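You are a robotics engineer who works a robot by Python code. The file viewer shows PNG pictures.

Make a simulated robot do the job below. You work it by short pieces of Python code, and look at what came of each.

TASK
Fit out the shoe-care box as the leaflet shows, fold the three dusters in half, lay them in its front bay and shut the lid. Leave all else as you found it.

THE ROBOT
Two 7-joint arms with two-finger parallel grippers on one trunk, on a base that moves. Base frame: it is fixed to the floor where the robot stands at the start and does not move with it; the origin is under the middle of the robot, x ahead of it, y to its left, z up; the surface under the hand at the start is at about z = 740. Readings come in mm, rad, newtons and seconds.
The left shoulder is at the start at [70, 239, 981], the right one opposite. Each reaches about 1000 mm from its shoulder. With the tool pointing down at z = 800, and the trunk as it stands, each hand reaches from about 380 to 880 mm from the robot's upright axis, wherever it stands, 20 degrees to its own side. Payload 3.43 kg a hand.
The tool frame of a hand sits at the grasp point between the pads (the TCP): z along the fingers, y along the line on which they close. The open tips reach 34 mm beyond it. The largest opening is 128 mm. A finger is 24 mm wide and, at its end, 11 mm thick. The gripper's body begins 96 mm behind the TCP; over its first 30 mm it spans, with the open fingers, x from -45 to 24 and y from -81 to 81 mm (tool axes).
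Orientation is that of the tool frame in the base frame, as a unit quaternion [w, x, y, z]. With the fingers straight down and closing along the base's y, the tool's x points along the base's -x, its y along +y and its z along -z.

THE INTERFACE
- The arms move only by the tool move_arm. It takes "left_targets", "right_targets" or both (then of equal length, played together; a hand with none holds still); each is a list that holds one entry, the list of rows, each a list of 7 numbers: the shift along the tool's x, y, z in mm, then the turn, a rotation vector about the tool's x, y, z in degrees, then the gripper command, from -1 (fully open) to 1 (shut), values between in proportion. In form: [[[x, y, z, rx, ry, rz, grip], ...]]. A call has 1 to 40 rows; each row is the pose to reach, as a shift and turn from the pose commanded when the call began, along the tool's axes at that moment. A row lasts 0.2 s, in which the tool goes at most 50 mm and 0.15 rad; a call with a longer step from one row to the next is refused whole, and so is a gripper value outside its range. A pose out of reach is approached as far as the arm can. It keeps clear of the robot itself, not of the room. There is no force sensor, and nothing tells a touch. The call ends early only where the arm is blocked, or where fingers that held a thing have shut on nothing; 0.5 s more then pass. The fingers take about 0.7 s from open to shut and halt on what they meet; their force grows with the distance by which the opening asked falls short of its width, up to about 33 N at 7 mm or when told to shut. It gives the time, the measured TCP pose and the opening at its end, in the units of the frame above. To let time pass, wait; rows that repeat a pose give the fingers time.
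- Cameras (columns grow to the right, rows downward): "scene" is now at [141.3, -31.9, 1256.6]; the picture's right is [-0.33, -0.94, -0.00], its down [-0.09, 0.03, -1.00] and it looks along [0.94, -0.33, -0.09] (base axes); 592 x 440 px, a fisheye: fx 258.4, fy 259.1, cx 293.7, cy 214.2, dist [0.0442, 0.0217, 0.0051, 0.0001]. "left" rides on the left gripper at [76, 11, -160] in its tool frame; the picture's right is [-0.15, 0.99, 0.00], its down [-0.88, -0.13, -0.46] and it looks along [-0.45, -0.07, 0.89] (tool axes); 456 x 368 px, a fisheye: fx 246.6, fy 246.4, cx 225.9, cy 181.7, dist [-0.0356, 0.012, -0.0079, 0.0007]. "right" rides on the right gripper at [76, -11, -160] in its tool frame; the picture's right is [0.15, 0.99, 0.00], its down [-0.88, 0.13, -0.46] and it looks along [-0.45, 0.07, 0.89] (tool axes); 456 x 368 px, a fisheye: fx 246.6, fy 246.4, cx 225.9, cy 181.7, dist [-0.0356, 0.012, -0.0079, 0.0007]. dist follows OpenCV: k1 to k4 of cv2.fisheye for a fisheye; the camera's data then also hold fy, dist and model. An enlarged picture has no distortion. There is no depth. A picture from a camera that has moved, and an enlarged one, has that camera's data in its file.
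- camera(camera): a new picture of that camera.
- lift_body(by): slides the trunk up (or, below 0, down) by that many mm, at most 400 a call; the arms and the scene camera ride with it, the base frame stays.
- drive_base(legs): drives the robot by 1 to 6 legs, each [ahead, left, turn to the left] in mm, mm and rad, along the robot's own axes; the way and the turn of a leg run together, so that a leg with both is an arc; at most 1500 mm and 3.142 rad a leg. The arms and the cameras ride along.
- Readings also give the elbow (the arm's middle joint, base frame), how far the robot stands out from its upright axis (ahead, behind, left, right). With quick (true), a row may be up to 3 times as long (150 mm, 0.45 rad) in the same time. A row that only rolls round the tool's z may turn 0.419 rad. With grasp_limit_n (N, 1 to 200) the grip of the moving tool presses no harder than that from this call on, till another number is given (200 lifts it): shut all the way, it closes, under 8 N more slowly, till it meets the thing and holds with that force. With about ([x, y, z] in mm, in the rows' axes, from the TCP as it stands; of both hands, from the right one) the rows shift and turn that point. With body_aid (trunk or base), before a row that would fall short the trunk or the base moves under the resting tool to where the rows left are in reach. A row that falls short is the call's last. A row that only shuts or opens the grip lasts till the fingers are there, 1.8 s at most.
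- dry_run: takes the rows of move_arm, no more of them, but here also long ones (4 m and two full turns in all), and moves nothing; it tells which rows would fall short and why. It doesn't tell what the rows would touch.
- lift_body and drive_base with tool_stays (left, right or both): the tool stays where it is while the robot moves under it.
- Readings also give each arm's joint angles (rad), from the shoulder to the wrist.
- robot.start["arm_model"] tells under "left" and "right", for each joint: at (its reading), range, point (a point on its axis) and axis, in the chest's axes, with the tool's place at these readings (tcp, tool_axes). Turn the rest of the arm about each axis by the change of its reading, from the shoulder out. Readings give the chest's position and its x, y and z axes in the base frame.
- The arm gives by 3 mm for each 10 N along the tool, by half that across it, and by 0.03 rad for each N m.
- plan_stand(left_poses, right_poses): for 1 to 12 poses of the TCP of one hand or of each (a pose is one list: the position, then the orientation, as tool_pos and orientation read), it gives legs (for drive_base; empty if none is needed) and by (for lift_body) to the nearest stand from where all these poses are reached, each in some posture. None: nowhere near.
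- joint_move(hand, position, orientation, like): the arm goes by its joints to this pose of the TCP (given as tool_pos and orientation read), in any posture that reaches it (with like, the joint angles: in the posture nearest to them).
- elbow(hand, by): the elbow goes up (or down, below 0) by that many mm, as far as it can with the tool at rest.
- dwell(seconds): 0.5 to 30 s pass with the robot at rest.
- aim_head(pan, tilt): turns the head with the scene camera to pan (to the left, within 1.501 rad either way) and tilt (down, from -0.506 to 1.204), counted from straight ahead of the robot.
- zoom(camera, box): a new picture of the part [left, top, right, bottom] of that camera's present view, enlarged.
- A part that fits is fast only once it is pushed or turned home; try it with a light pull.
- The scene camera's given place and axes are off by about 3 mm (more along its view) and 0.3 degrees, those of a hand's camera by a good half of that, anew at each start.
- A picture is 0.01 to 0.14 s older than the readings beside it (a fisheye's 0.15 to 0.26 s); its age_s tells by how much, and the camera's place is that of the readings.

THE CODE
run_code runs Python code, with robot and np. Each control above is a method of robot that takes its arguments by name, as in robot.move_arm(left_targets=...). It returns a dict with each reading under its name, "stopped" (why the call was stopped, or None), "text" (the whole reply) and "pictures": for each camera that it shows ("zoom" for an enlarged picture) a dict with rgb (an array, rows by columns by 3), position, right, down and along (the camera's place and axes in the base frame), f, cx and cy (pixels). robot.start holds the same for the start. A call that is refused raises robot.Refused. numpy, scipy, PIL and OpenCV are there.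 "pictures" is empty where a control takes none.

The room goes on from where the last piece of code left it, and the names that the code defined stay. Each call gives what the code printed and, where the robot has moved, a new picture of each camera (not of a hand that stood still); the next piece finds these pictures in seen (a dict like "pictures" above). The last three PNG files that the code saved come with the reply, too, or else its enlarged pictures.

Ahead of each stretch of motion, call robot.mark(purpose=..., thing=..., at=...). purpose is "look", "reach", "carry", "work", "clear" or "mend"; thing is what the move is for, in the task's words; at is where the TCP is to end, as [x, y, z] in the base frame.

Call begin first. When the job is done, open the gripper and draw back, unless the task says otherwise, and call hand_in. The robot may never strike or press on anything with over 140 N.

Request:
begin()

```text
The code runs in /workdir/runs/start0.
time_s: 0.0
left_tool_pos: [602.5, 18.3, 1079.7]
left_orientation: [-0.001, -0.001, 1.0, 0.001]
left_width: 128.1
left_joint angles: [2.286, 0.178, -1.848, 1.234, 2.271, -1.696, 1.0]
left_elbow: [398.0, 285.0, 1255.0]
right_tool_pos: [470.6, -352.2, 1139.7]
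right_orientation: [0.0, 0.0, 1.0, 0.0]
right_width: 128.1
right_joint angles: [2.77, 0.81, -2.222, 1.649, -0.812, 1.838, -2.466]
right_elbow: [203.0, -532.0, 1267.0]
trunk travel left (down, up): [-462.0, 478.0]
robot x, y, heading: [1.8, -2.9, -0.003]
stands out: [660.0, 300.0, 360.0, 620.0]
chest position: [3.5, -1.3, 981.1]
chest axes: [[1.0, 0.0, -0.0036], [0.0, 1.0, 0.0013], [0.0036, -0.0013, 1.0]]
head pan, tilt: [-0.335, 0.091]
at 0 s; pictures: scene, right, left
```

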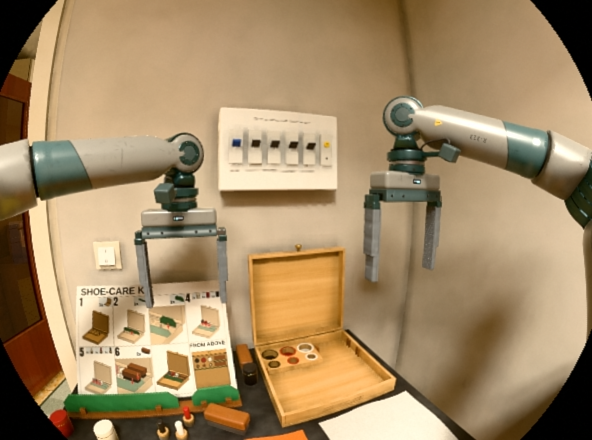

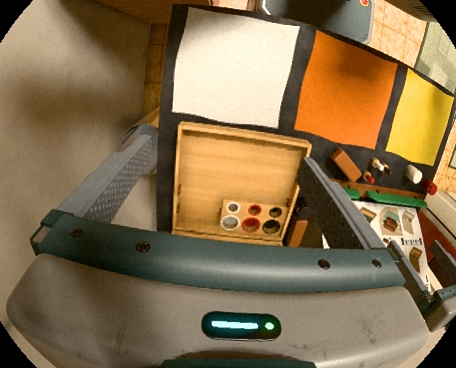

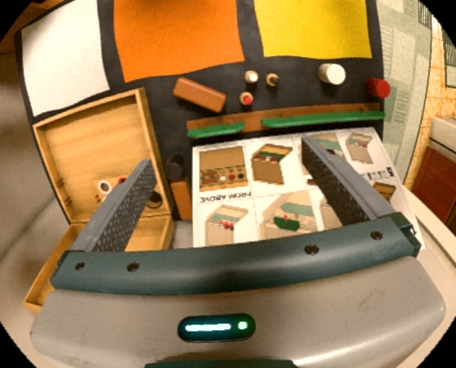

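```python
print(robot.start.keys())
for k,v in robot.start.items():
    if k not in('pictures','text'): print(k,v)
for k,v in robot.start['pictures'].items():
    print(k,{a:(b if a!='rgb' else b.shape) for a,b in v.items()})
r=robot.zoom(camera='scene',box=[60,275,250,425])
print({a:(b if a!='rgb' else b.shape) for a,b in r['pictures']['zoom'].items()})
```

```text
dict_keys(['stopped', 'text', 'time_s', 'left_tool_pos', 'left_orientation', 'left_width', 'left_joint angles', 'left_elbow', 'right_tool_pos', 'right_orientation', 'right_width', 'right_joint angles', 'right_elbow', 'trunk travel left (down, up)', 'robot x, y, heading', 'stands out', 'chest position', 'chest axes', 'head pan, tilt', 'pictures', 'arm_model'])
stopped None
time_s 0.0
left_tool_pos [602.5, 18.3, 1079.7]
left_orientation [-0.001, -0.001, 1.0, 0.001]
left_width 128.1
left_joint angles [2.286, 0.178, -1.848, 1.234, 2.271, -1.696, 1.0]
left_elbow [398.0, 285.0, 1255.0]
right_tool_pos [470.6, -352.2, 1139.7]
right_orientation [0.0, 0.0, 1.0, 0.0]
right_width 128.1
right_joint angles [2.77, 0.81, -2.222, 1.649, -0.812, 1.838, -2.466]
right_elbow [203.0, -532.0, 1267.0]
trunk travel left (down, up) [-462.0, 478.0]
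robot x, y, heading [1.8, -2.9, -0.003]
stands out [660.0, 300.0, 360.0, 620.0]
chest position [3.5, -1.3, 981.1]
chest axes [[1.0, 0.0, -0.0036], [0.0, 1.0, 0.0013], [0.0036, -0.0013, 1.0]]
head pan, tilt [-0.335, 0.091]
arm_model {'left': {'at': [2.28708, 0.1789, -1.84761, 1.2343, 2.27067, -1.69594, 1.0006], 'range': [[-1.15192, 2.96706], [-0.40143, 2.56563], [-2.56563, 2.56563], [0.03491, 2.51327], [-2.86234, 2.86234], [-2.00713, 2.00713], [-3.00197, 3.00197]], 'point': [[66.5, 164.6, 0.4], [66.5, 240.7, 0.3], [161.6, 263.7, 83.6], [393.5, 286.4, 275.1], [470.7, 212.2, 309.9], [593.4, 21.2, 339.1], [593.7, 21.2, 284.2]], 'axis': [[0.0, -1.0, 0.0013], [-0.6593, 0.001, 0.7519], [-0.7399, -0.1788, -0.6485], [0.5976, 0.2679, -0.7557], [-0.5358, 0.8346, -0.1279], [-0.8412, -0.5408, -0.0045], [-0.0055, 0.0002, 1.0]], 'slides': [False, False, False, False, False, False, False], 'tcp': [594.7, 21.1, 103.2], 'tool_axes': [[-1.0, -0.0011, -0.0055], [-0.0011, 1.0, -0.0002], [0.0055, -0.0002, -1.0]]}, 'right': {'at': [2.76949, 0.80931, -2.22128, 1.64934, -0.8121, 1.83748, -2.46563], 'range': [[-1.15192, 2.96706], [-0.40143, 2.56563], [-2.56563, 2.56563], [0.03491, 2.51327], [-2.86234, 2.86234], [-2.00713, 2.00713], [-3.00197, 3.00197]], 'point': [[66.5, -162.0, 0.8], [66.5, -238.2, 0.9], [98.4, -331.1, 83.8], [198.1, -529.9, 287.5], [289.0, -486.9, 338.0], [460.8, -348.6, 399.1], [461.2, -348.7, 344.1]], 'axis': [[0.0, -1.0, 0.0013], [0.9329, -0.0005, -0.3602], [0.2485, -0.723, 0.6446], [-0.5846, 0.4187, 0.695], [0.7505, 0.6046, 0.267], [-0.6259, 0.7798, -0.0064], [0.0068, -0.0028, -1.0]], 'slides': [False, False, False, False, False, False, False], 'tcp': [462.4, -349.2, 163.1], 'tool_axes': [[-1.0, -0.0005, -0.0068], [-0.0005, 1.0, -0.0028], [0.0068, -0.0028, -1.0]]}}
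scene {'position': array([ 141.3,  -31.9, 1256.6]), 'right': array([-3.285e-01, -9.445e-01, -1.000e-04]), 'down': array([-0.0896,  0.0312, -0.9955]), 'along': array([ 0.9402, -0.327 , -0.0949]), 'f': 258.4, 'cx': 293.7, 'cy': 214.2, 'fy': 259.1, 'dist': array([0.0442, 0.0217, 0.0051, 0.0001]), 'model': 'fisheye', 'age_s': 0.182, 'rgb': (440, 592, 3)}
right {'position': array([ 393.7, -363.5, 1298.5]), 'right': array([-0.1469,  0.9891, -0.0014]), 'down': array([0.8814, 0.1316, 0.4534]), 'along': array([ 0.4487,  0.0654, -0.8912]), 'f': 246.6, 'cx': 225.9, 'cy': 181.7, 'fy': 246.4, 'dist': array([-0.0356,  0.012 , -0.0079,  0.0007]), 'model': 'fisheye', 'age_s': 0.205, 'rgb': (368, 456, 3)}
left {'position': array([ 526.6,   29.6, 1239.4]), 'right': array([1.453e-01, 9.894e-01, 4.000e-04]), 'down': array([ 0.8823, -0.1298,  0.4524]), 'along': array([ 0.4477, -0.0654, -0.8918]), 'f': 246.6, 'cx': 225.9, 'cy': 181.7, 'fy': 246.4, 'dist': array([-0.0356,  0.012 , -0.0079,  0.0007]), 'model': 'fisheye', 'age_s': 0.229, 'rgb': (368, 456, 3)}
{'position': array([ 141.3,  -31.9, 1256.6]), 'right': array([-3.285e-01, -9.445e-01, -1.000e-04]), 'down': array([-0.0896,  0.0312, -0.9955]), 'along': array([ 0.9402, -0.327 , -0.0949]), 'f': 448.1, 'cx': 669.5, 'cy': -59.2, 'age_s': 0.182, 'rgb': (592, 592, 3)}
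at 0 s; pictures: 002_zoom.png
```

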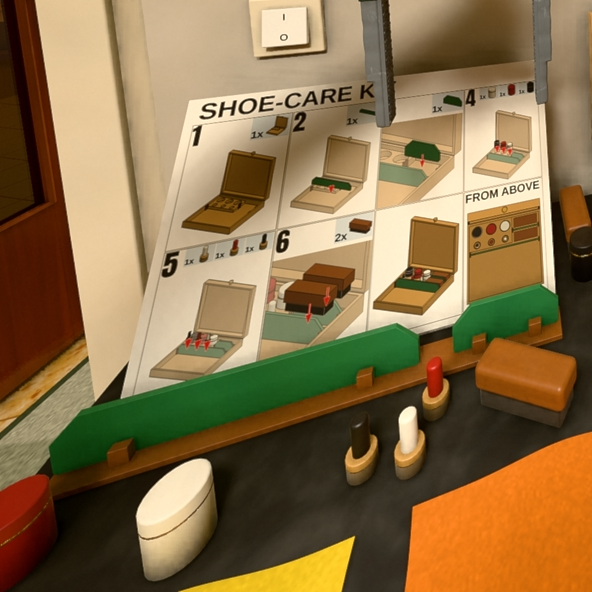

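```python
for b in ([72,283,152,343],[140,283,230,343],[72,335,152,395]):
    r=robot.zoom(camera='scene',box=b)
```

```text
at 0 s; pictures: 003_zoom.png, 004_zoom.png, 005_zoom.png
```

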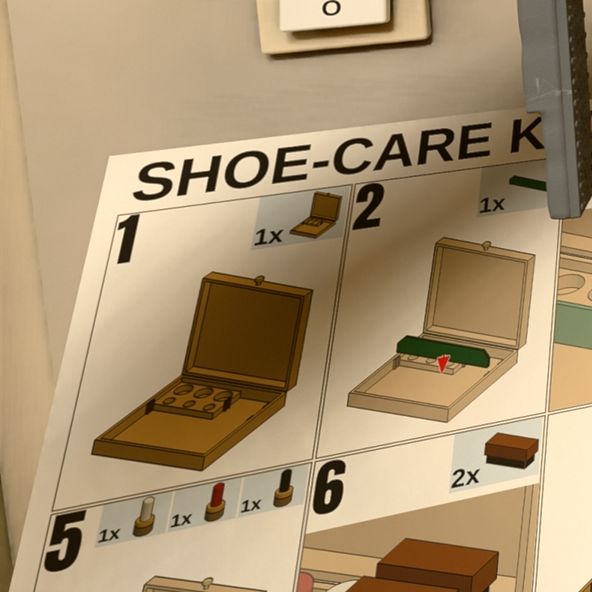

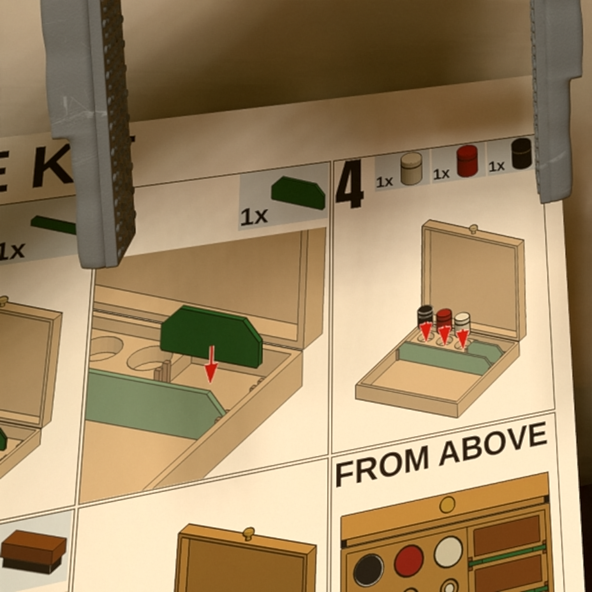

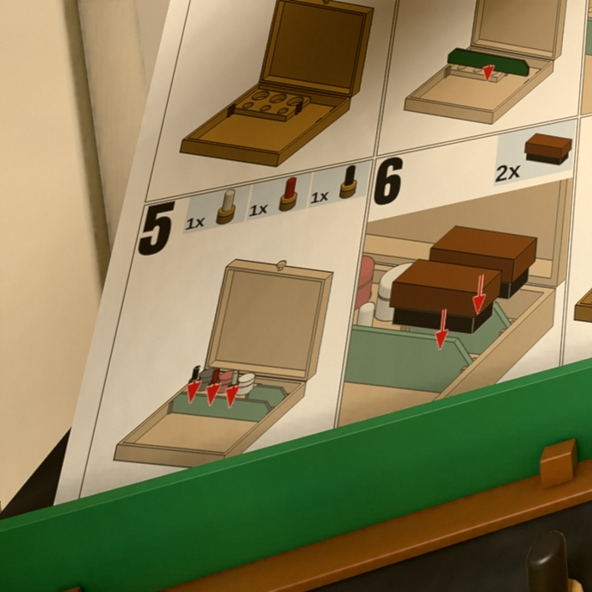

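```python
r=robot.zoom(camera='scene',box=[150,330,235,395])
r=robot.zoom(camera='left',box=[185,135,265,215])
r=robot.zoom(camera='left',box=[240,135,330,240])
```

```text
at 0 s; pictures: 006_zoom.png, 007_zoom.png, 008_zoom.png
```

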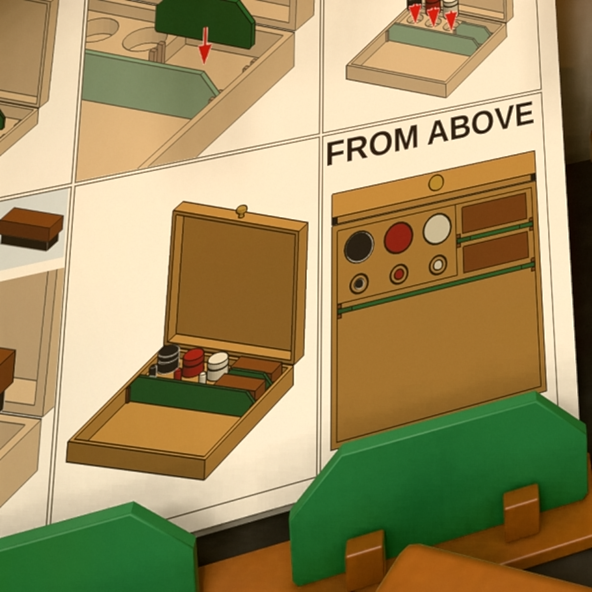

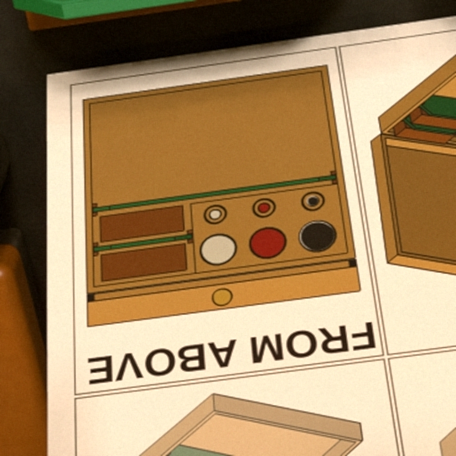

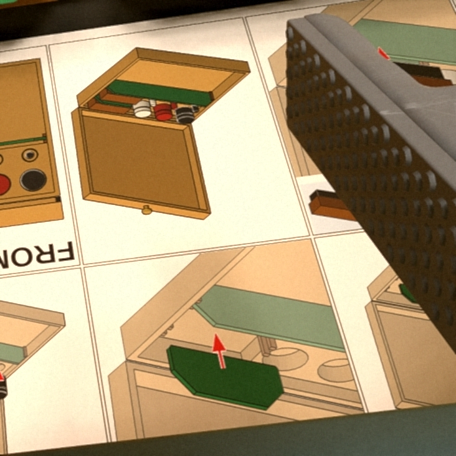

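```python
import pickle
S0=dict(robot.start['pictures'])
robot.mark(purpose='look',thing='shoe-care box and its parts',at=[602,18,1080])
r=robot.aim_head(pan=-0.1,tilt=0.75)
print(r['text'])
print(r['pictures'].keys())
```

```text
time_s: 1.4
left_tool_pos: [602.3, 17.9, 1079.9]
left_orientation: [-0.002, -0.001, 1.0, 0.002]
left_width: 128.1
left_joint angles: [2.286, 0.178, -1.847, 1.232, 2.271, -1.698, 1.0]
left_elbow: [398.0, 284.0, 1255.0]
right_tool_pos: [470.5, -351.9, 1139.4]
right_orientation: [-0.001, 0.0, 1.0, 0.0]
right_width: 128.1
right_joint angles: [2.768, 0.81, -2.22, 1.649, -0.812, 1.838, -2.464]
right_elbow: [203.0, -532.0, 1267.0]
trunk travel left (down, up): [-462.0, 478.0]
robot x, y, heading: [1.8, -2.9, -0.003]
stands out: [660.0, 300.0, 360.0, 620.0]
chest position: [3.5, -1.3, 981.1]
chest axes: [[1.0, 0.0, -0.0036], [0.0, 1.0, 0.0013], [0.0036, -0.0013, 1.0]]
head pan, tilt: [-0.101, 0.749]
dict_keys([])
at 1 s; pictures: scene
```

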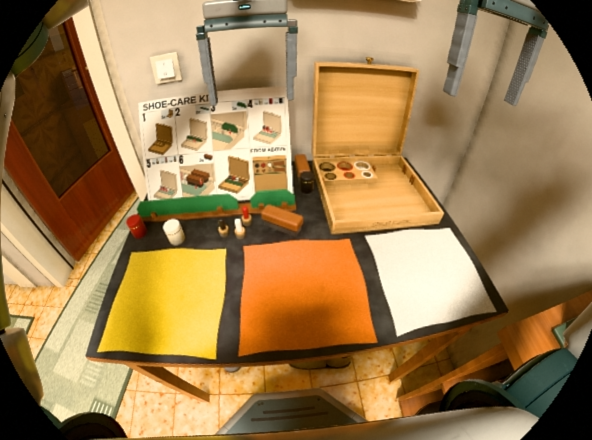

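```python
S1=dict(seen)
print({a:(b if a!='rgb' else b.shape) for a,b in seen['scene'].items()})
Z={}
Z['box']=robot.zoom(camera='scene',box=[285,110,450,245])['pictures']['zoom']
Z['boxb']=robot.zoom(camera='scene',box=[290,135,390,205])['pictures']['zoom']
Z['mid']=robot.zoom(camera='scene',box=[210,170,320,250])['pictures']['zoom']
for k,v in Z.items(): print(k,{a:(b if a!='rgb' else b.shape) for a,b in v.items()})
```

```text
{'position': array([ 136.8,  -10. , 1197. ]), 'right': array([-1.013e-01, -9.949e-01, -9.000e-04]), 'down': array([-0.68  ,  0.0699, -0.7299]), 'along': array([ 0.7262, -0.0733, -0.6835]), 'f': 258.4, 'cx': 293.7, 'cy': 214.2, 'fy': 259.1, 'dist': array([0.0442, 0.0217, 0.0051, 0.0001]), 'model': 'fisheye', 'age_s': 0.184, 'rgb': (440, 592, 3)}
box {'position': array([ 136.8,  -10. , 1197. ]), 'right': array([-1.013e-01, -9.949e-01, -9.000e-04]), 'down': array([-0.68  ,  0.0699, -0.7299]), 'along': array([ 0.7262, -0.0733, -0.6835]), 'f': 793.6, 'cx': 27.7, 'cy': 430.6, 'age_s': 0.184, 'rgb': (592, 592, 3)}
boxb {'position': array([ 136.8,  -10. , 1197. ]), 'right': array([-1.013e-01, -9.949e-01, -9.000e-04]), 'down': array([-0.68  ,  0.0699, -0.7299]), 'along': array([ 0.7262, -0.0733, -0.6835]), 'f': 1429.5, 'cx': 20.9, 'cy': 555.5, 'age_s': 0.184, 'rgb': (592, 592, 3)}
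mid {'position': array([ 136.8,  -10. , 1197. ]), 'right': array([-1.013e-01, -9.949e-01, -9.000e-04]), 'down': array([-0.68  ,  0.0699, -0.7299]), 'along': array([ 0.7262, -0.0733, -0.6835]), 'f': 1345.5, 'cx': 453.1, 'cy': 318.8, 'age_s': 0.184, 'rgb': (592, 592, 3)}
at 1 s; pictures: 011_zoom.png, 012_zoom.png, 013_zoom.png
```

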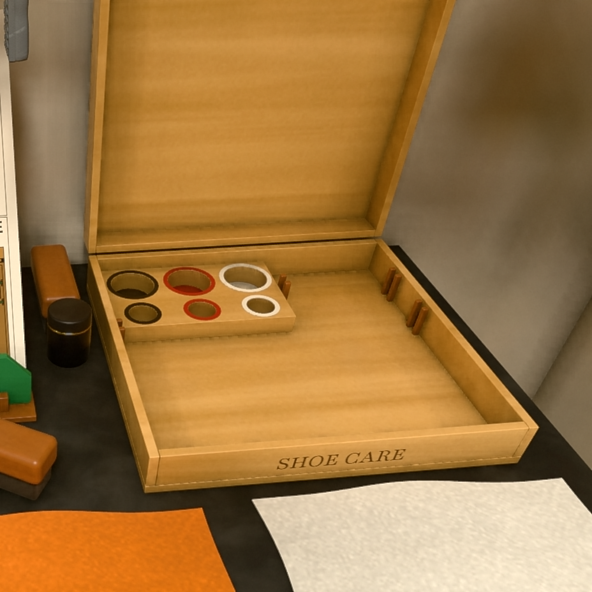

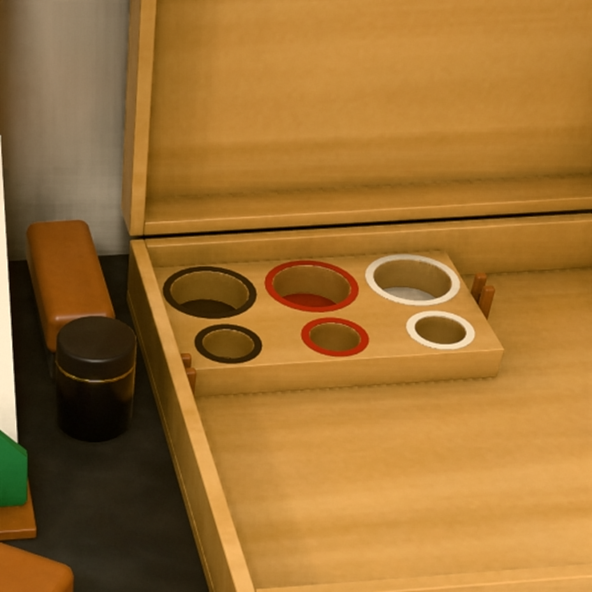

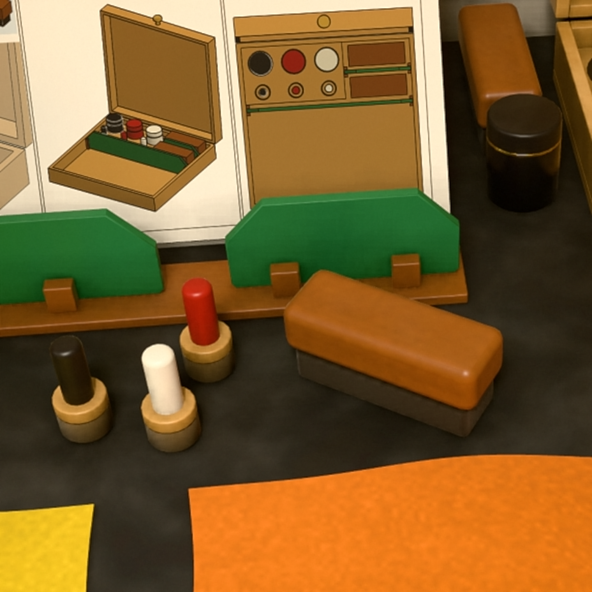

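```python
import cv2
from PIL import Image
from scipy.spatial.transform import Rotation as Rot
from scipy.optimize import least_squares
np.set_printoptions(precision=1,suppress=True,linewidth=160)
def ray(c,u,v):
    x=(u-c['cx'])/c['f']; y=(v-c['cy'])/c.get('fy',c['f'])
    if c.get('model')=='fisheye':
        td=np.hypot(x,y); k=c['dist']; t=td
        for _ in range(20):
            t=t-(t*(1+k[0]*t**2+k[1]*t**4+k[2]*t**6+k[3]*t**8)-td)/(1+3*k[0]*t**2+5*k[1]*t**4+7*k[2]*t**6+9*k[3]*t**8)
        s=np.sin(t)/max(td,1e-9); d=np.array([x*s,y*s,np.cos(t)])
    else: d=np.array([x,y,1.])
    w=d[0]*np.array(c['right'])+d[1]*np.array(c['down'])+d[2]*np.array(c['along'])
    return np.array(c['position'],float),w/np.linalg.norm(w)
def proj(c,P):
    P=np.asarray(P,float); q=P-np.array(c['position'])
    X=q@np.array(c['right']);Y=q@np.array(c['down']);Zz=q@np.array(c['along'])
    if c.get('model')=='fisheye':
        r=np.hypot(X,Y); t=np.arctan2(r,Zz); k=c['dist']
        td=t*(1+k[0]*t**2+k[1]*t**4+k[2]*t**6+k[3]*t**8); s=td/np.maximum(r,1e-9)
        x=X*s;y=Y*s
    else: x=X/Zz;y=Y/Zz
    return np.stack([c['cx']+c['f']*x,c['cy']+c.get('fy',c['f'])*y],-1)
def onz(c,u,v,z):
    o,d=ray(c,u,v); return o+d*(z-o[2])/d[2]
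def tri(*obs):
    A=np.zeros((3,3));b=np.zeros(3);rs=[]
    for c,u,v in obs:
        o,d=ray(c,u,v); M=np.eye(3)-np.outer(d,d);A+=M;b+=M@o;rs.append((o,M))
    p=np.linalg.solve(A,b)
    return p,np.array([np.linalg.norm(M@(p-o)) for o,M in rs])
def zoom(cam,box):
    return robot.zoom(camera=cam,box=[int(round(b)) for b in box])['pictures']['zoom']
def save(img,name): Image.fromarray(np.asarray(img).astype(np.uint8)).save(name)
def ortho(c,z,xr,yr,s=1.5,grid=50):
    xs=np.arange(xr[1],xr[0],-1/s); ys=np.arange(yr[1],yr[0],-1/s)
    X,Y=np.meshgrid(xs,ys,indexing='ij'); P=np.stack([X,Y,np.full_like(X,z)],-1)
    uv=proj(c,P).astype(np.float32)
    im=cv2.remap(np.ascontiguousarray(c['rgb']),uv[...,0],uv[...,1],cv2.INTER_CUBIC)
    if grid:
        for x in np.arange(np.ceil(xr[0]/grid)*grid,xr[1],grid):
            r=int(round((xr[1]-x)*s)); ov=im.copy(); cv2.line(ov,(0,r),(im.shape[1],r),(0,255,255),1); im=cv2.addWeighted(ov,.35,im,.65,0); cv2.putText(im,str(int(x)),(2,r-2),0,0.4,(0,255,255),1)
        for y in np.arange(np.ceil(yr[0]/grid)*grid,yr[1],grid):
            cc=int(round((yr[1]-y)*s)); ov=im.copy(); cv2.line(ov,(cc,0),(cc,im.shape[0]),(0,255,255),1); im=cv2.addWeighted(ov,.35,im,.65,0); cv2.putText(im,str(int(y)),(cc+2,12),0,0.4,(0,255,255),1)
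    return im
save(ortho(S1['scene'],740,(250,950),(-600,500),1.0),'o1.png')
save(ortho(S0['right'],740,(250,950),(-600,500),1.0),'o2.png')
save(ortho(S0['left'],740,(250,950),(-600,500),1.0),'o3.png')
```

```text
at 1 s; pictures: o1.png, o2.png, o3.png
```

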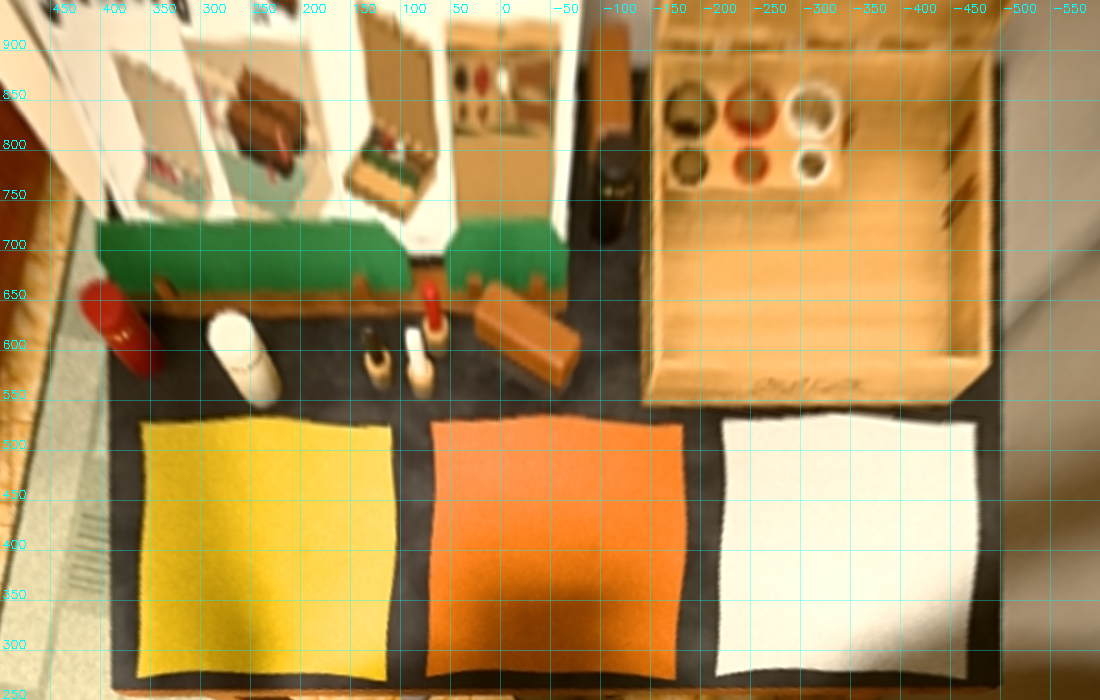

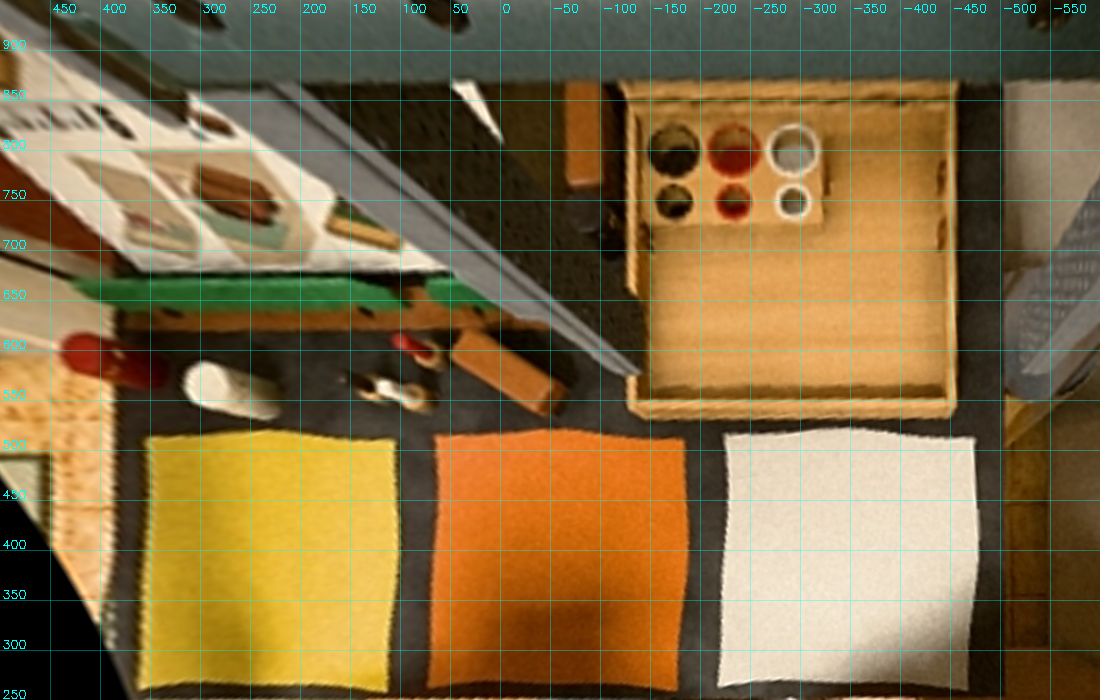

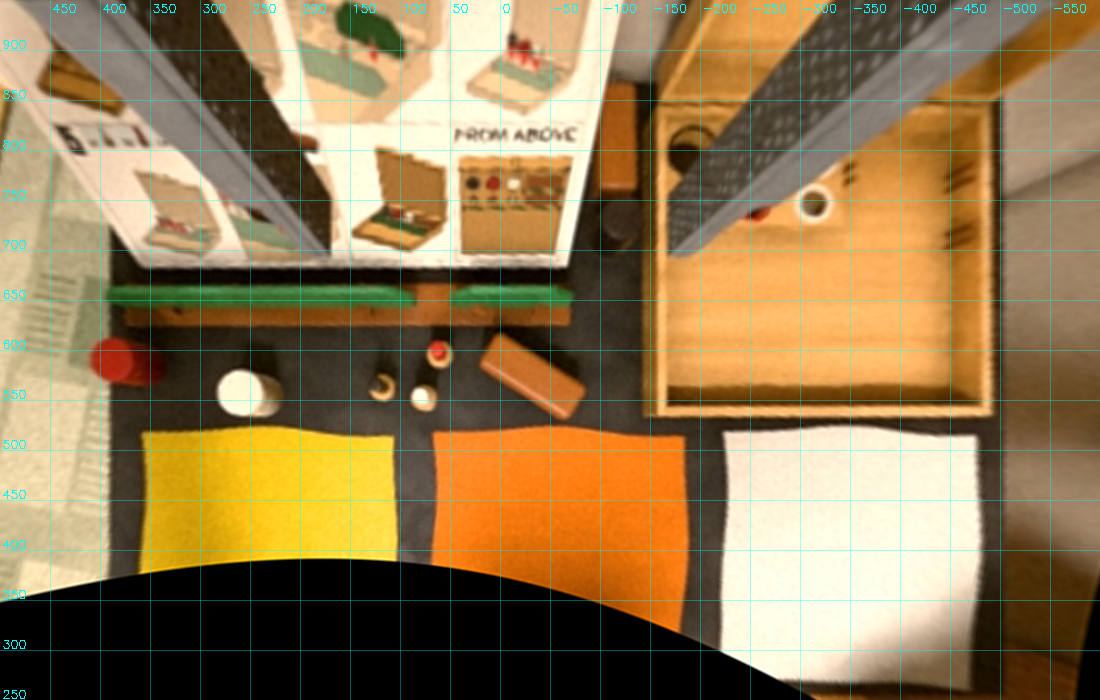

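```python
Z['rbox']=zoom('right',[165,112,315,262])
Z['rboxb']=zoom('right',[215,180,305,255])
Z['rboxr']=zoom('right',[165,170,245,245])
for k in ['rbox']: print(k,{a:(b if a!='rgb' else b.shape) for a,b in Z[k].items()})
```

```text
rbox {'position': array([ 393.8, -363.4, 1298.3]), 'right': array([-0.1,  1. , -0. ]), 'down': array([0.9, 0.1, 0.5]), 'along': array([ 0.4,  0.1, -0.9]), 'f': 685.7, 'cx': 182.1, 'cy': 210.3, 'age_s': 0.207, 'rgb': (456, 456, 3)}
at 1 s; pictures: 014_zoom.png, 015_zoom.png, 016_zoom.png
```

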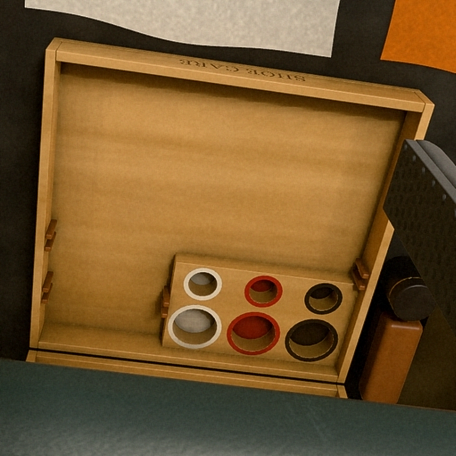

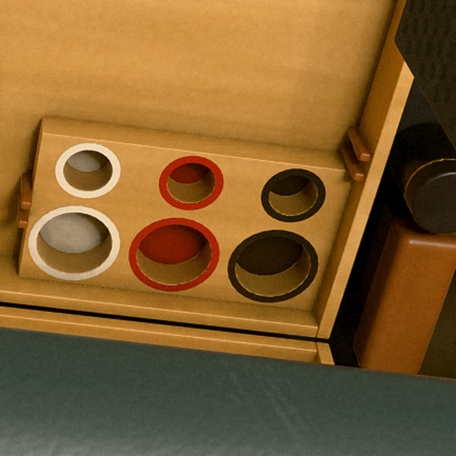

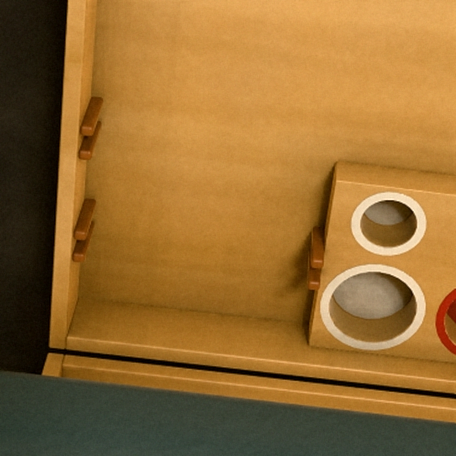

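```python
Z['lmid']=zoom('left',[165,45,290,150])
Z['lleft']=zoom('left',[280,45,400,150])
Z['lbox']=zoom('left',[20,80,200,250])
for k in ['lmid']: print(k,{a:(b if a!='rgb' else b.shape) for a,b in Z[k].items()})
```

```text
lmid {'position': array([ 526.5,   29. , 1239.6]), 'right': array([0.1, 1. , 0. ]), 'down': array([ 0.9, -0.1,  0.5]), 'along': array([ 0.4, -0.1, -0.9]), 'f': 772.5, 'cx': 221.5, 'cy': 527.8, 'age_s': 0.232, 'rgb': (456, 456, 3)}
at 1 s; pictures: 017_zoom.png, 018_zoom.png, 019_zoom.png
```

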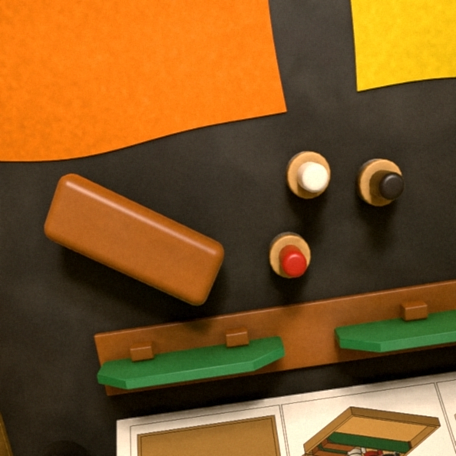

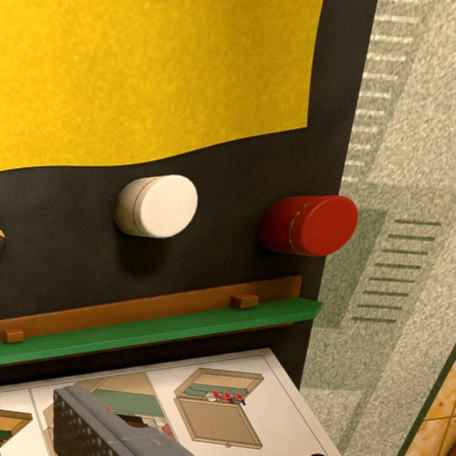

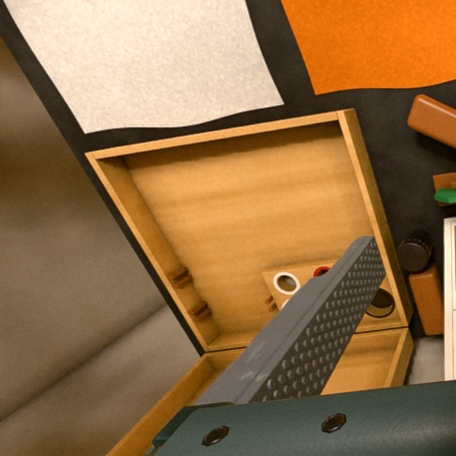

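```python
np.set_printoptions(precision=2,suppress=True,linewidth=160)
CUR={k:robot.camera(camera=k)['pictures'][k] for k in ('scene','left','right')}
def hi(cam,P,half=None,px=None):
    c=CUR[cam]; u,v=proj(c,P); H,W=c['rgb'].shape[:2]
    if px is None:
        px=half*c['f']/np.linalg.norm(np.array(P)-c['position'])
    px=max(px,8)
    b=[max(0,u-px),max(0,v-px),min(W,u+px),min(H,v+px)]
    return zoom(cam,b)
def orth(c,P,half,s=6):
    n=int(2*half*s); t=(np.arange(n)-(n-1)/2)/s
    X,Y=np.meshgrid(P[0]-t,P[1]-t,indexing='ij'); Q=np.stack([X,Y,np.full_like(X,P[2])],-1)
    uv=proj(c,Q).astype(np.float32)
    im=cv2.remap(np.ascontiguousarray(c['rgb']),uv[...,0],uv[...,1],cv2.INTER_CUBIC)
    return im,(lambda col,row: np.array([P[0]-(row-(n-1)/2)/s,P[1]-(col-(n-1)/2)/s,P[2]]))
corners={'yFL':(515,357),'yFR':(513,107),'oFL':(517,67),'oFR':(513,-184),'wFL':(517,-223),'wFR':(514,-476),
 'yNL':(265,361),'yNR':(262,113),'oNL':(265,72),'oNR':(262,-177),'wNL':(266,-217),'wNR':(263,-467)}
OBS={}
tiles=[]
for cam in ('scene','right','left'):
    row=[]
    for n,(x,y) in corners.items():
        P=np.array([x+(10 if cam=='scene' else 0),y,741.])
        u,v=proj(CUR[cam],P);H,W=CUR[cam]['rgb'].shape[:2]
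        if not(8<u<W-8 and 8<v<H-8): row.append(np.zeros((160,160,3),np.uint8)); continue
        z=hi(cam,P,px=25); im,f=orth(z,P,20,4)
        g=im.max(2).astype(np.float32); g=cv2.GaussianBlur(g,(0,0),1.0)
        R=cv2.cornerMinEigenVal(g,15); R[:15]=0;R[-15:]=0;R[:,:15]=0;R[:,-15:]=0
        rr,cc=np.unravel_index(R.argmax(),R.shape)
        p=cv2.cornerSubPix(g,np.array([[[cc,rr]]],np.float32),(18,18),(3,3),(3,50,0.001))[0,0]
        Q=f(*p); OBS[(cam,n)]=Q
        im=im.copy(); cv2.drawMarker(im,(int(round(p[0])),int(round(p[1]))),(0,0,255),0,12,1); row.append(im)
    tiles.append(np.hstack(row[:6]));tiles.append(np.hstack(row[6:]))
save(np.vstack(tiles),'c.png')
for n in corners: print(n,[OBS.get((c,n),[0,0,0])[:2] for c in ('scene','right','left')])
```

```text
yFL [array([523.86, 356.17]), array([514.44, 356.7 ]), array([519.  , 358.31])]
yFR [array([520.93, 107.58]), array([511.13, 107.49]), array([514.87, 108.39])]
oFL [array([525.4 ,  67.35]), array([515.67,  67.46]), array([519.3 ,  68.14])]
oFR [array([ 522.5 , -182.07]), array([ 512.4 , -182.17]), array([ 515.15, -182.36])]
wFL [array([ 526.92, -222.12]), array([ 516.69, -222.33]), array([ 519.45, -222.31])]
wFR [array([ 523.91, -472.93]), array([ 513.59, -472.16]), array([ 515.36, -474.01])]
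yNL [array([271.34, 361.13]), [0, 0], [0, 0]]
yNR [array([268.38, 113.14]), array([258.72, 114.03]), [0, 0]]
oNL [array([272.55,  73.15]), array([262.91,  73.63]), [0, 0]]
oNR [array([ 269.62, -175.32]), array([ 259.99, -175.84]), [0, 0]]
wNL [array([ 273.8 , -215.48]), array([ 263.97, -216.29]), [0, 0]]
wNR [array([ 270.62, -465.02]), [0, 0], array([ 261.49, -467.95])]
at 1 s; pictures: c.png
```

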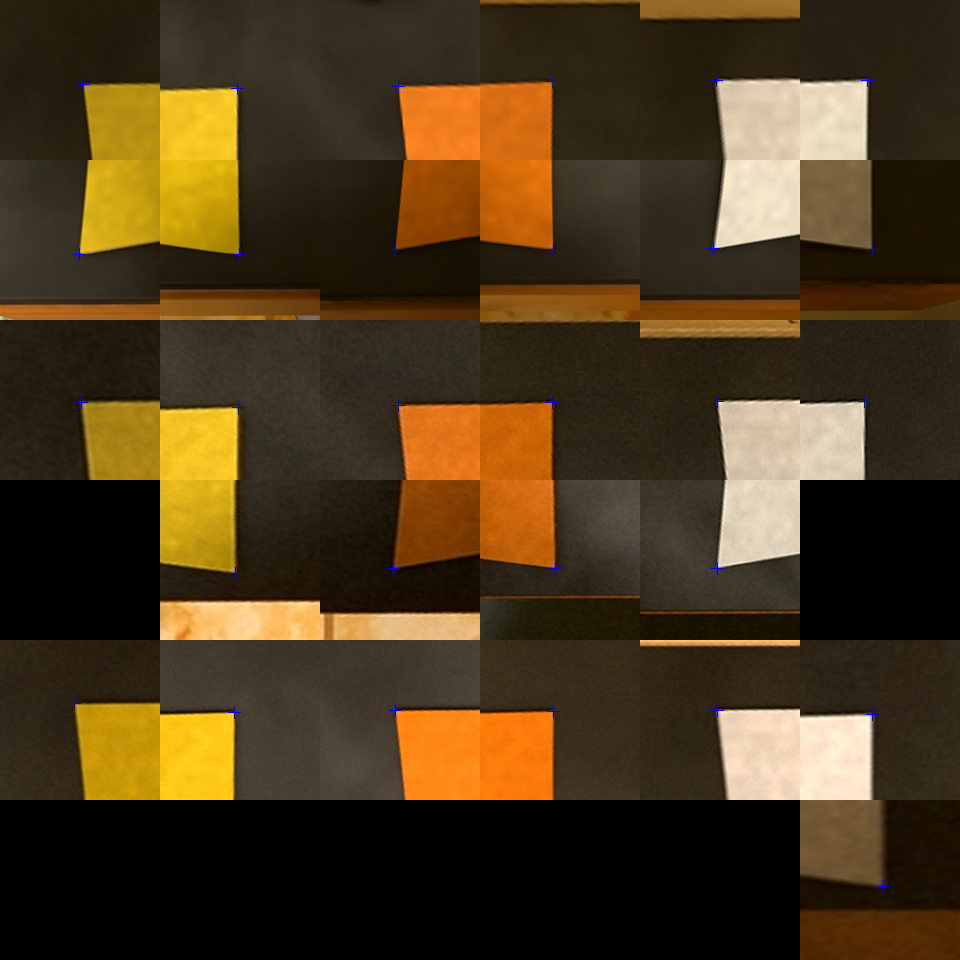

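```python
def pose(c): return dict(position=np.array(c['position'],float),R=np.stack([c['right'],c['down'],c['along']],1).astype(float))
OB=[]  # (cam, view id, pose, dir in cam, name)
def addobs(cam,c,name,Q=None,uv=None,vid=0,w=1.0):
    p=pose(c)
    d=(np.array(Q)-p['position']) if Q is not None else ray(c,*uv)[1]
    d=d/np.linalg.norm(d); OB.append((cam,vid,p,np.linalg.solve(p['R'],d),name,w))
for (cam,n),Q in OBS.items(): addobs(cam,CUR[cam],n,Q)
ZH={}
for cam in ('scene','right','left'):
    ZH[cam]=hi(cam,[775,-245,765],half=125)
ims=[orth(ZH[c],[775,-245,765],120,3)[0] for c in ('scene','right','left')]
save(np.hstack(ims[:2]),'a.png');save(ims[2],'b.png')
```

```text
at 1 s; pictures: a.png, b.png
```

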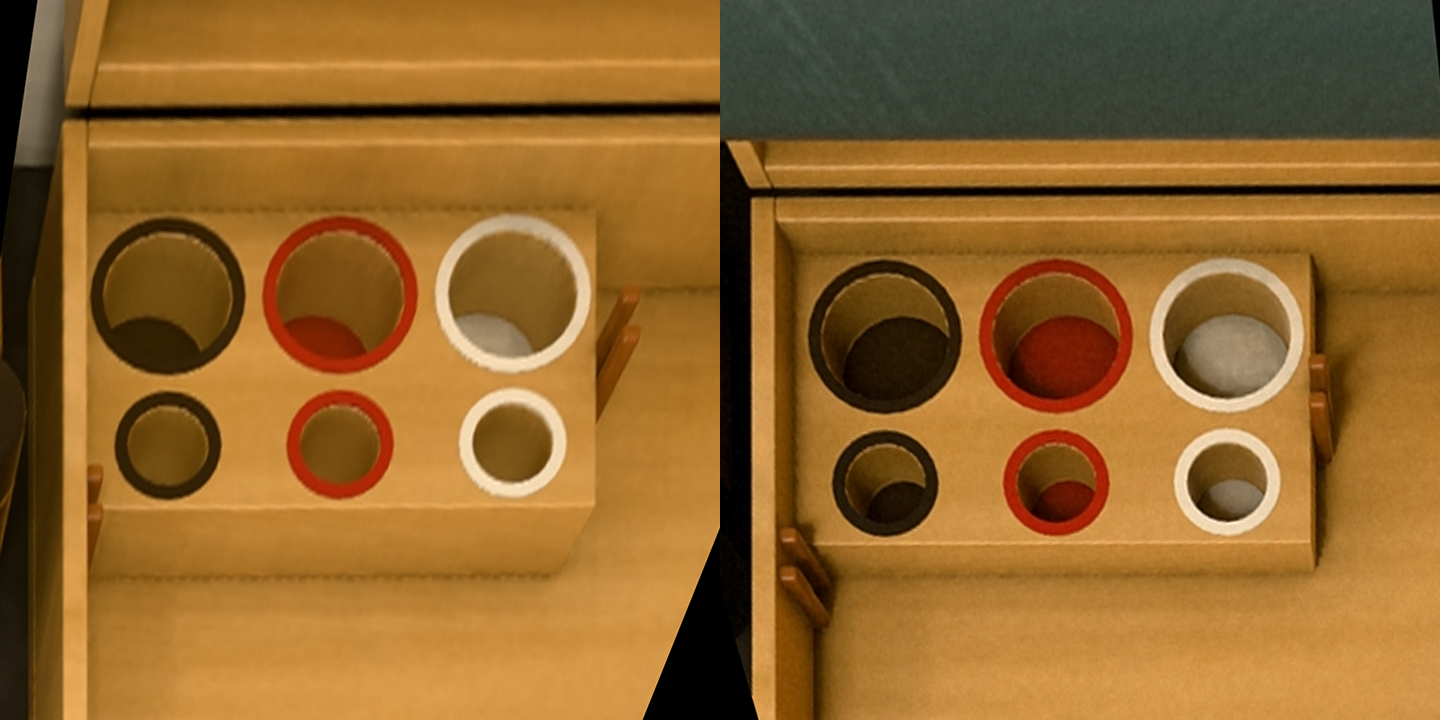

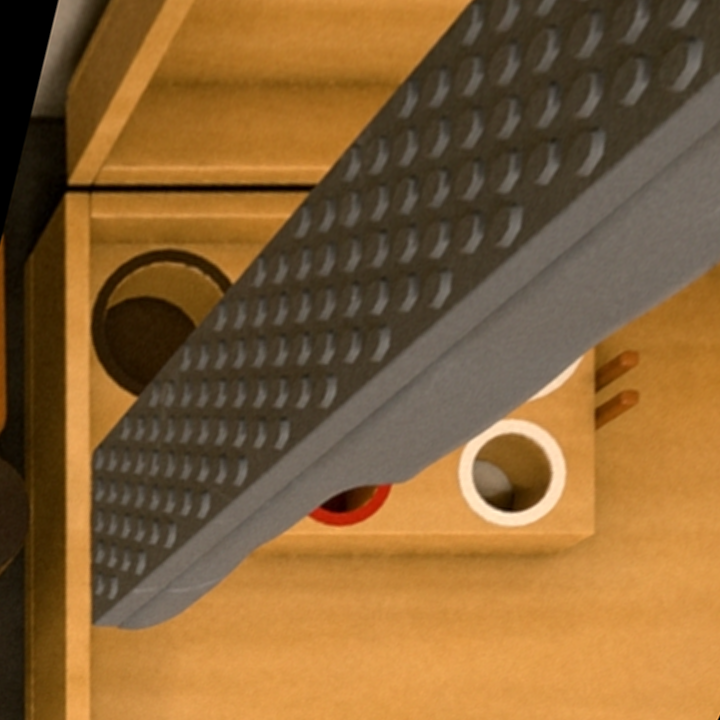

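```python
from scipy import ndimage as ndi
def fitcirc(c,P,r,tol=2.0,arc=None,s=6,show=False):
    P=np.array(P,float)
    for it in range(3):
        ang=np.radians(np.arange(0,360,4)) if arc is None else np.radians(np.arange(arc[0],arc[1],3))
        rs=np.arange(r-tol,r+tol,0.05)
        Q=P+np.stack([np.outer(np.cos(ang),rs),np.outer(np.sin(ang),rs),np.zeros((len(ang),len(rs)))],-1)
        uv=proj(c,Q).astype(np.float32)
        im=cv2.remap(c['rgb'].astype(np.float32),uv[...,0],uv[...,1],cv2.INTER_LINEAR)
        g=np.linalg.norm(ndi.gaussian_filter1d(im,5,axis=1,order=1),axis=2)
        k=g.argmax(1); pts=Q[np.arange(len(ang)),k,:2]
        res=least_squares(lambda p:np.linalg.norm(pts-p[:2],axis=1)-p[2],[P[0],P[1],r],loss='cauchy',f_scale=0.2)
        P[:2]=res.x[:2]; r=res.x[2]; tol=max(tol*0.6,1.0)
    return P,r,np.median(np.abs(res.fun))
f0=orth(ZH['scene'],[775,-245,765],120,3)[1]
guess={'scene':{'Hb':(168,296),'Hr':(340,294),'Hw':(513,293),'hb':(168,445),'hr':(340,444),'hw':(513,442)},
'right':{'Hb':(165,336),'Hr':(336,336),'Hw':(507,334),'hb':(165,483),'hr':(336,482),'hw':(507,481)},
'left':{'hw':(512,472)}}
for cam in guess:
    for n,uv in guess[cam].items():
        P=f0(*uv); z=hi(cam,P,half=35)
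        Q,r,e=fitcirc(z,P,25.6 if n[0]=='H' else 17.7,1.5)
        print(cam,n,Q,round(r,2),round(e,2)); addobs(cam,CUR[cam],n,Q)
tiles=[]
bc={'bFL':(840,-142),'bFR':(840,-448),'bNL':(535,-143),'bNR':(535,-448)}
FF={}
for cam in ('scene','right','left'):
    row=[]
    for n,(x,y) in bc.items():
        P=np.array([x+(8 if cam=='scene' else 0)-(10 if n[1]=='F' else 0),y,782.])
        z=hi(cam,P,px=25); im,f=orth(z,P,25,6); FF[(cam,n)]=f; row.append(im)
    tiles.append(np.hstack(row))
save(np.vstack(tiles),'c.png')
```

```text
scene Hb [ 796.33 -180.94  765.  ] 26.04 0.19
scene Hr [ 796.75 -238.36  765.  ] 26.06 0.19
scene Hw [ 797.46 -295.91  765.  ] 25.99 0.15
scene hb [ 746.6  -180.99  765.  ] 17.94 0.11
scene hr [ 746.99 -238.33  765.  ] 17.99 0.16
scene hw [ 747.63 -295.86  765.  ] 17.92 0.1
right Hb [ 782.72 -179.84  765.  ] 25.65 0.05
right Hr [ 783.   -236.83  765.  ] 25.67 0.05
right Hw [ 783.41 -293.77  765.  ] 25.63 0.05
right hb [ 733.82 -179.94  765.  ] 17.7 0.05
right hr [ 734.08 -236.96  765.  ] 17.72 0.05
right hw [ 734.47 -293.93  765.  ] 17.68 0.05
left hw [ 737.54 -295.68  765.  ] 17.78 0.05
at 1 s; pictures: c.png
```

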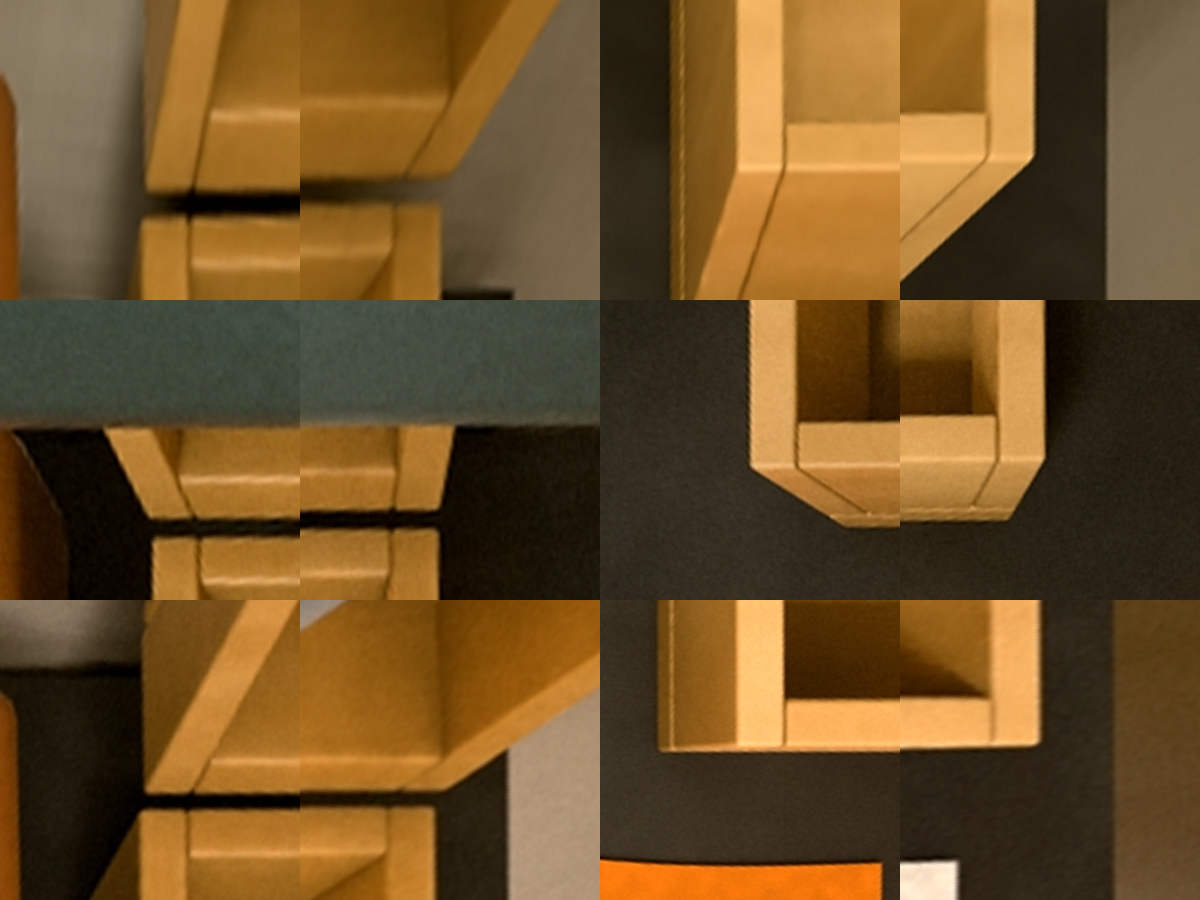

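```python
pk={'scene':{'bFL':(141,217),'bFR':(141,203),'bNL':(137,170),'bNR':(135,157)},
'right':{'bFL':(153,237),'bFR':(138,228),'bNL':(151,168),'bNR':(145,160)},
'left':{'bFL':(140,210),'bFR':(136,206),'bNL':(137,147),'bNR':(140,145)}}
for cam in pk:
    for n,uv in pk[cam].items(): addobs(cam,CUR[cam],n,FF[(cam,n)](*uv),w=0.7)
CAMS=['scene','left','right']
CAL={c:np.zeros(6) for c in CAMS}
PTS={}
def corr(cam,p,cal=None):
    cal=CAL[cam] if cal is None else cal
    return p['position']+p['R']@cal[3:], p['R']@Rot.from_rotvec(cal[:3]).as_matrix()
def fix(cam,c):
    o,R=corr(cam,pose(c)); d=dict(c); d.update(position=o,right=R[:,0],down=R[:,1],along=R[:,2]); return d
def BA(extra=None,verbose=True):
    from collections import Counter
    cnt=Counter(o[4] for o in OB); names=[n for n in cnt if cnt[n]>1]
    ob=[o for o in OB if o[4] in names]
    views=sorted({(o[0],o[1]) for o in ob})
    p0=[]
    for n in names:
        A=np.zeros((3,3));b=np.zeros(3)
        for o in ob:
            if o[4]==n:
                pos,R=corr(o[0],o[2]); d=R@o[3]; M=np.eye(3)-np.outer(d,d);A+=M;b+=M@pos
        p0.append(np.linalg.solve(A+1e-6*np.eye(3),b+1e-6*np.array([600,0,760])))
    x0=np.concatenate([np.concatenate([CAL[c] for c in CAMS]),np.zeros(6*len(views)),np.ravel(p0)])
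    nv=len(views)
    ci=np.array([CAMS.index(o[0]) for o in ob]);vi=np.array([views.index((o[0],o[1])) for o in ob]);pi=np.array([names.index(o[4]) for o in ob])
    O=np.array([o[2]['position'] for o in ob]);RR=np.array([o[2]['R'] for o in ob]);D=np.array([o[3] for o in ob]);W=np.array([o[5] for o in ob])
    sig=np.array([[.0052]*3+[3,3,5],[.003]*3+[1.7,1.7,2.8],[.003]*3+[1.7,1.7,2.8]])
    def parts(x):
        return x[:18].reshape(3,6),x[18:18+6*nv].reshape(nv,6),x[18+6*nv:].reshape(-1,3)
    def ro(x):
        cal,vv,P=parts(x); t=cal[ci]+vv[vi]
        pos=O+np.einsum('nij,nj->ni',RR,t[:,3:]); d=np.einsum('nij,nj->ni',RR,Rot.from_rotvec(t[:,:3]).apply(D))
        q=P[pi]-pos; dist=np.linalg.norm(q,axis=1,keepdims=True); return np.cross(q/dist,d),dist
    def res(x):
        cal,vv,P=parts(x); e,dist=ro(x)
        r=[(e*W[:,None]/0.0005).ravel(),(cal/sig).ravel(),(vv/np.array([.001]*3+[.5]*3)).ravel()]
        if extra: r.append(extra(dict(zip(names,P))))
        return np.concatenate(r)
    s=least_squares(res,x0,x_scale='jac',loss='soft_l1',f_scale=2.5)
    cal,vv,P=parts(s.x)
    for i,c in enumerate(CAMS): CAL[c]=cal[i].copy()
    PTS.update(dict(zip(names,P)))
    global VV; VV=dict(zip(views,vv))
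    if verbose:
        e,dist=ro(s.x); em=np.linalg.norm(e,axis=1)*dist[:,0]
        print('rms mm',np.sqrt((em**2).mean()),'max',em.max(),ob[em.argmax()][0:2],ob[em.argmax()][4])
        for c in CAMS: print(c,np.degrees(CAL[c][:3]),CAL[c][3:])
    return names
def level(P):
    r=[]
    for grp in ([n for n in P if n in corners],[n for n in P if n[0] in 'Hh' and len(n)==2],[n for n in P if n in bc]):
        z=np.array([P[n][2] for n in grp]); r.append((z-z.mean())/0.3)
    return np.concatenate(r)
for n in BA(level): print(n,PTS[n])
```

```text
rms mm 0.08036378428072276 max 0.19262008482519044 ('right', 0) bFL
scene [-0.39 -0.02  0.12] [-0.03  0.48 -5.26]
left [-0.08  0.13 -0.  ] [-0.3  -0.76  0.65]
right [-0.13 -0.03  0.1 ] [-0.01  1.17  0.7 ]
yFL [519.04 359.25 740.17]
yFR [515.2  109.09 740.19]
oFL [519.65  68.81 740.18]
oFR [ 515.82 -181.39  740.19]
wFL [ 520.12 -221.48  740.09]
wFR [ 516.34 -472.03  740.21]
yNR [262.24 115.54 740.19]
oNL [266.36  75.19 740.17]
oNR [ 262.94 -174.83  740.2 ]
wNL [ 266.97 -215.24  740.2 ]
wNR [ 263.35 -465.79  740.18]
Hb [ 786.51 -179.63  765.04]
Hr [ 786.64 -236.75  765.05]
Hw [ 786.89 -293.84  765.08]
hb [ 737.42 -179.7   765.05]
hr [ 737.55 -236.81  765.05]
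hw [ 737.74 -293.92  765.09]
bFL [ 822.36 -140.6   778.44]
bFR [ 822.98 -447.02  778.49]
bNL [ 536.05 -141.15  778.45]
bNR [ 536.77 -447.52  778.5 ]
at 1 s; pictures: none, as the robot has not moved
```

```python
def H(cam,P,half):
    c=fix(cam,CUR[cam]); u,v=proj(c,P); Hh,W=c['rgb'].shape[:2]
    px=max(8,half*c['f']/np.linalg.norm(np.array(P)-c['position']))
    return fix(cam,zoom(cam,[max(0,u-px),max(0,v-px),min(W,u+px),min(Hh,v+px)]))
def gridim(im,P,half,s,step=10):
    im=im.copy(); n=im.shape[0]
    for x in np.arange(np.ceil((P[0]-half)/step)*step,P[0]+half,step):
        r=int(round((P[0]-x)*s+(n-1)/2)); cv2.line(im,(0,r),(8,r),(0,255,255),1); cv2.putText(im,str(int(x)),(10,r+4),0,0.35,(0,255,255),1)
        for y in np.arange(np.ceil((P[1]-half)/step)*step,P[1]+half,step):
            cc=int(round((P[1]-y)*s+(n-1)/2)); cv2.circle(im,(cc,r),1,(0,255,255),-1)
    for y in np.arange(np.ceil((P[1]-half)/step)*step,P[1]+half,step):
        cc=int(round((P[1]-y)*s+(n-1)/2)); cv2.line(im,(cc,0),(cc,8),(0,255,255),1); cv2.putText(im,str(int(y)),(cc-14,20),0,0.35,(0,255,255),1)
    return im
def tile(cam,P,half,s,step=10,gain=1):
    z=H(cam,P,half*1.6); im,f=orth(z,P,half,s)
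    if gain!=1: im=(255*(im/255.)**(1/gain)).astype(np.uint8)
    return gridim(im,P,half,s,step)
rows=[]
for cam in ('scene','right','left'):
    rows.append(np.hstack([tile(cam,P,20,9) for P in ([712,-155,773],[712,-435,773],[767,-325,773],[767,-435,773])]))
save(np.vstack(rows),'c.png')
```

```text
at 1 s; pictures: c.png
```

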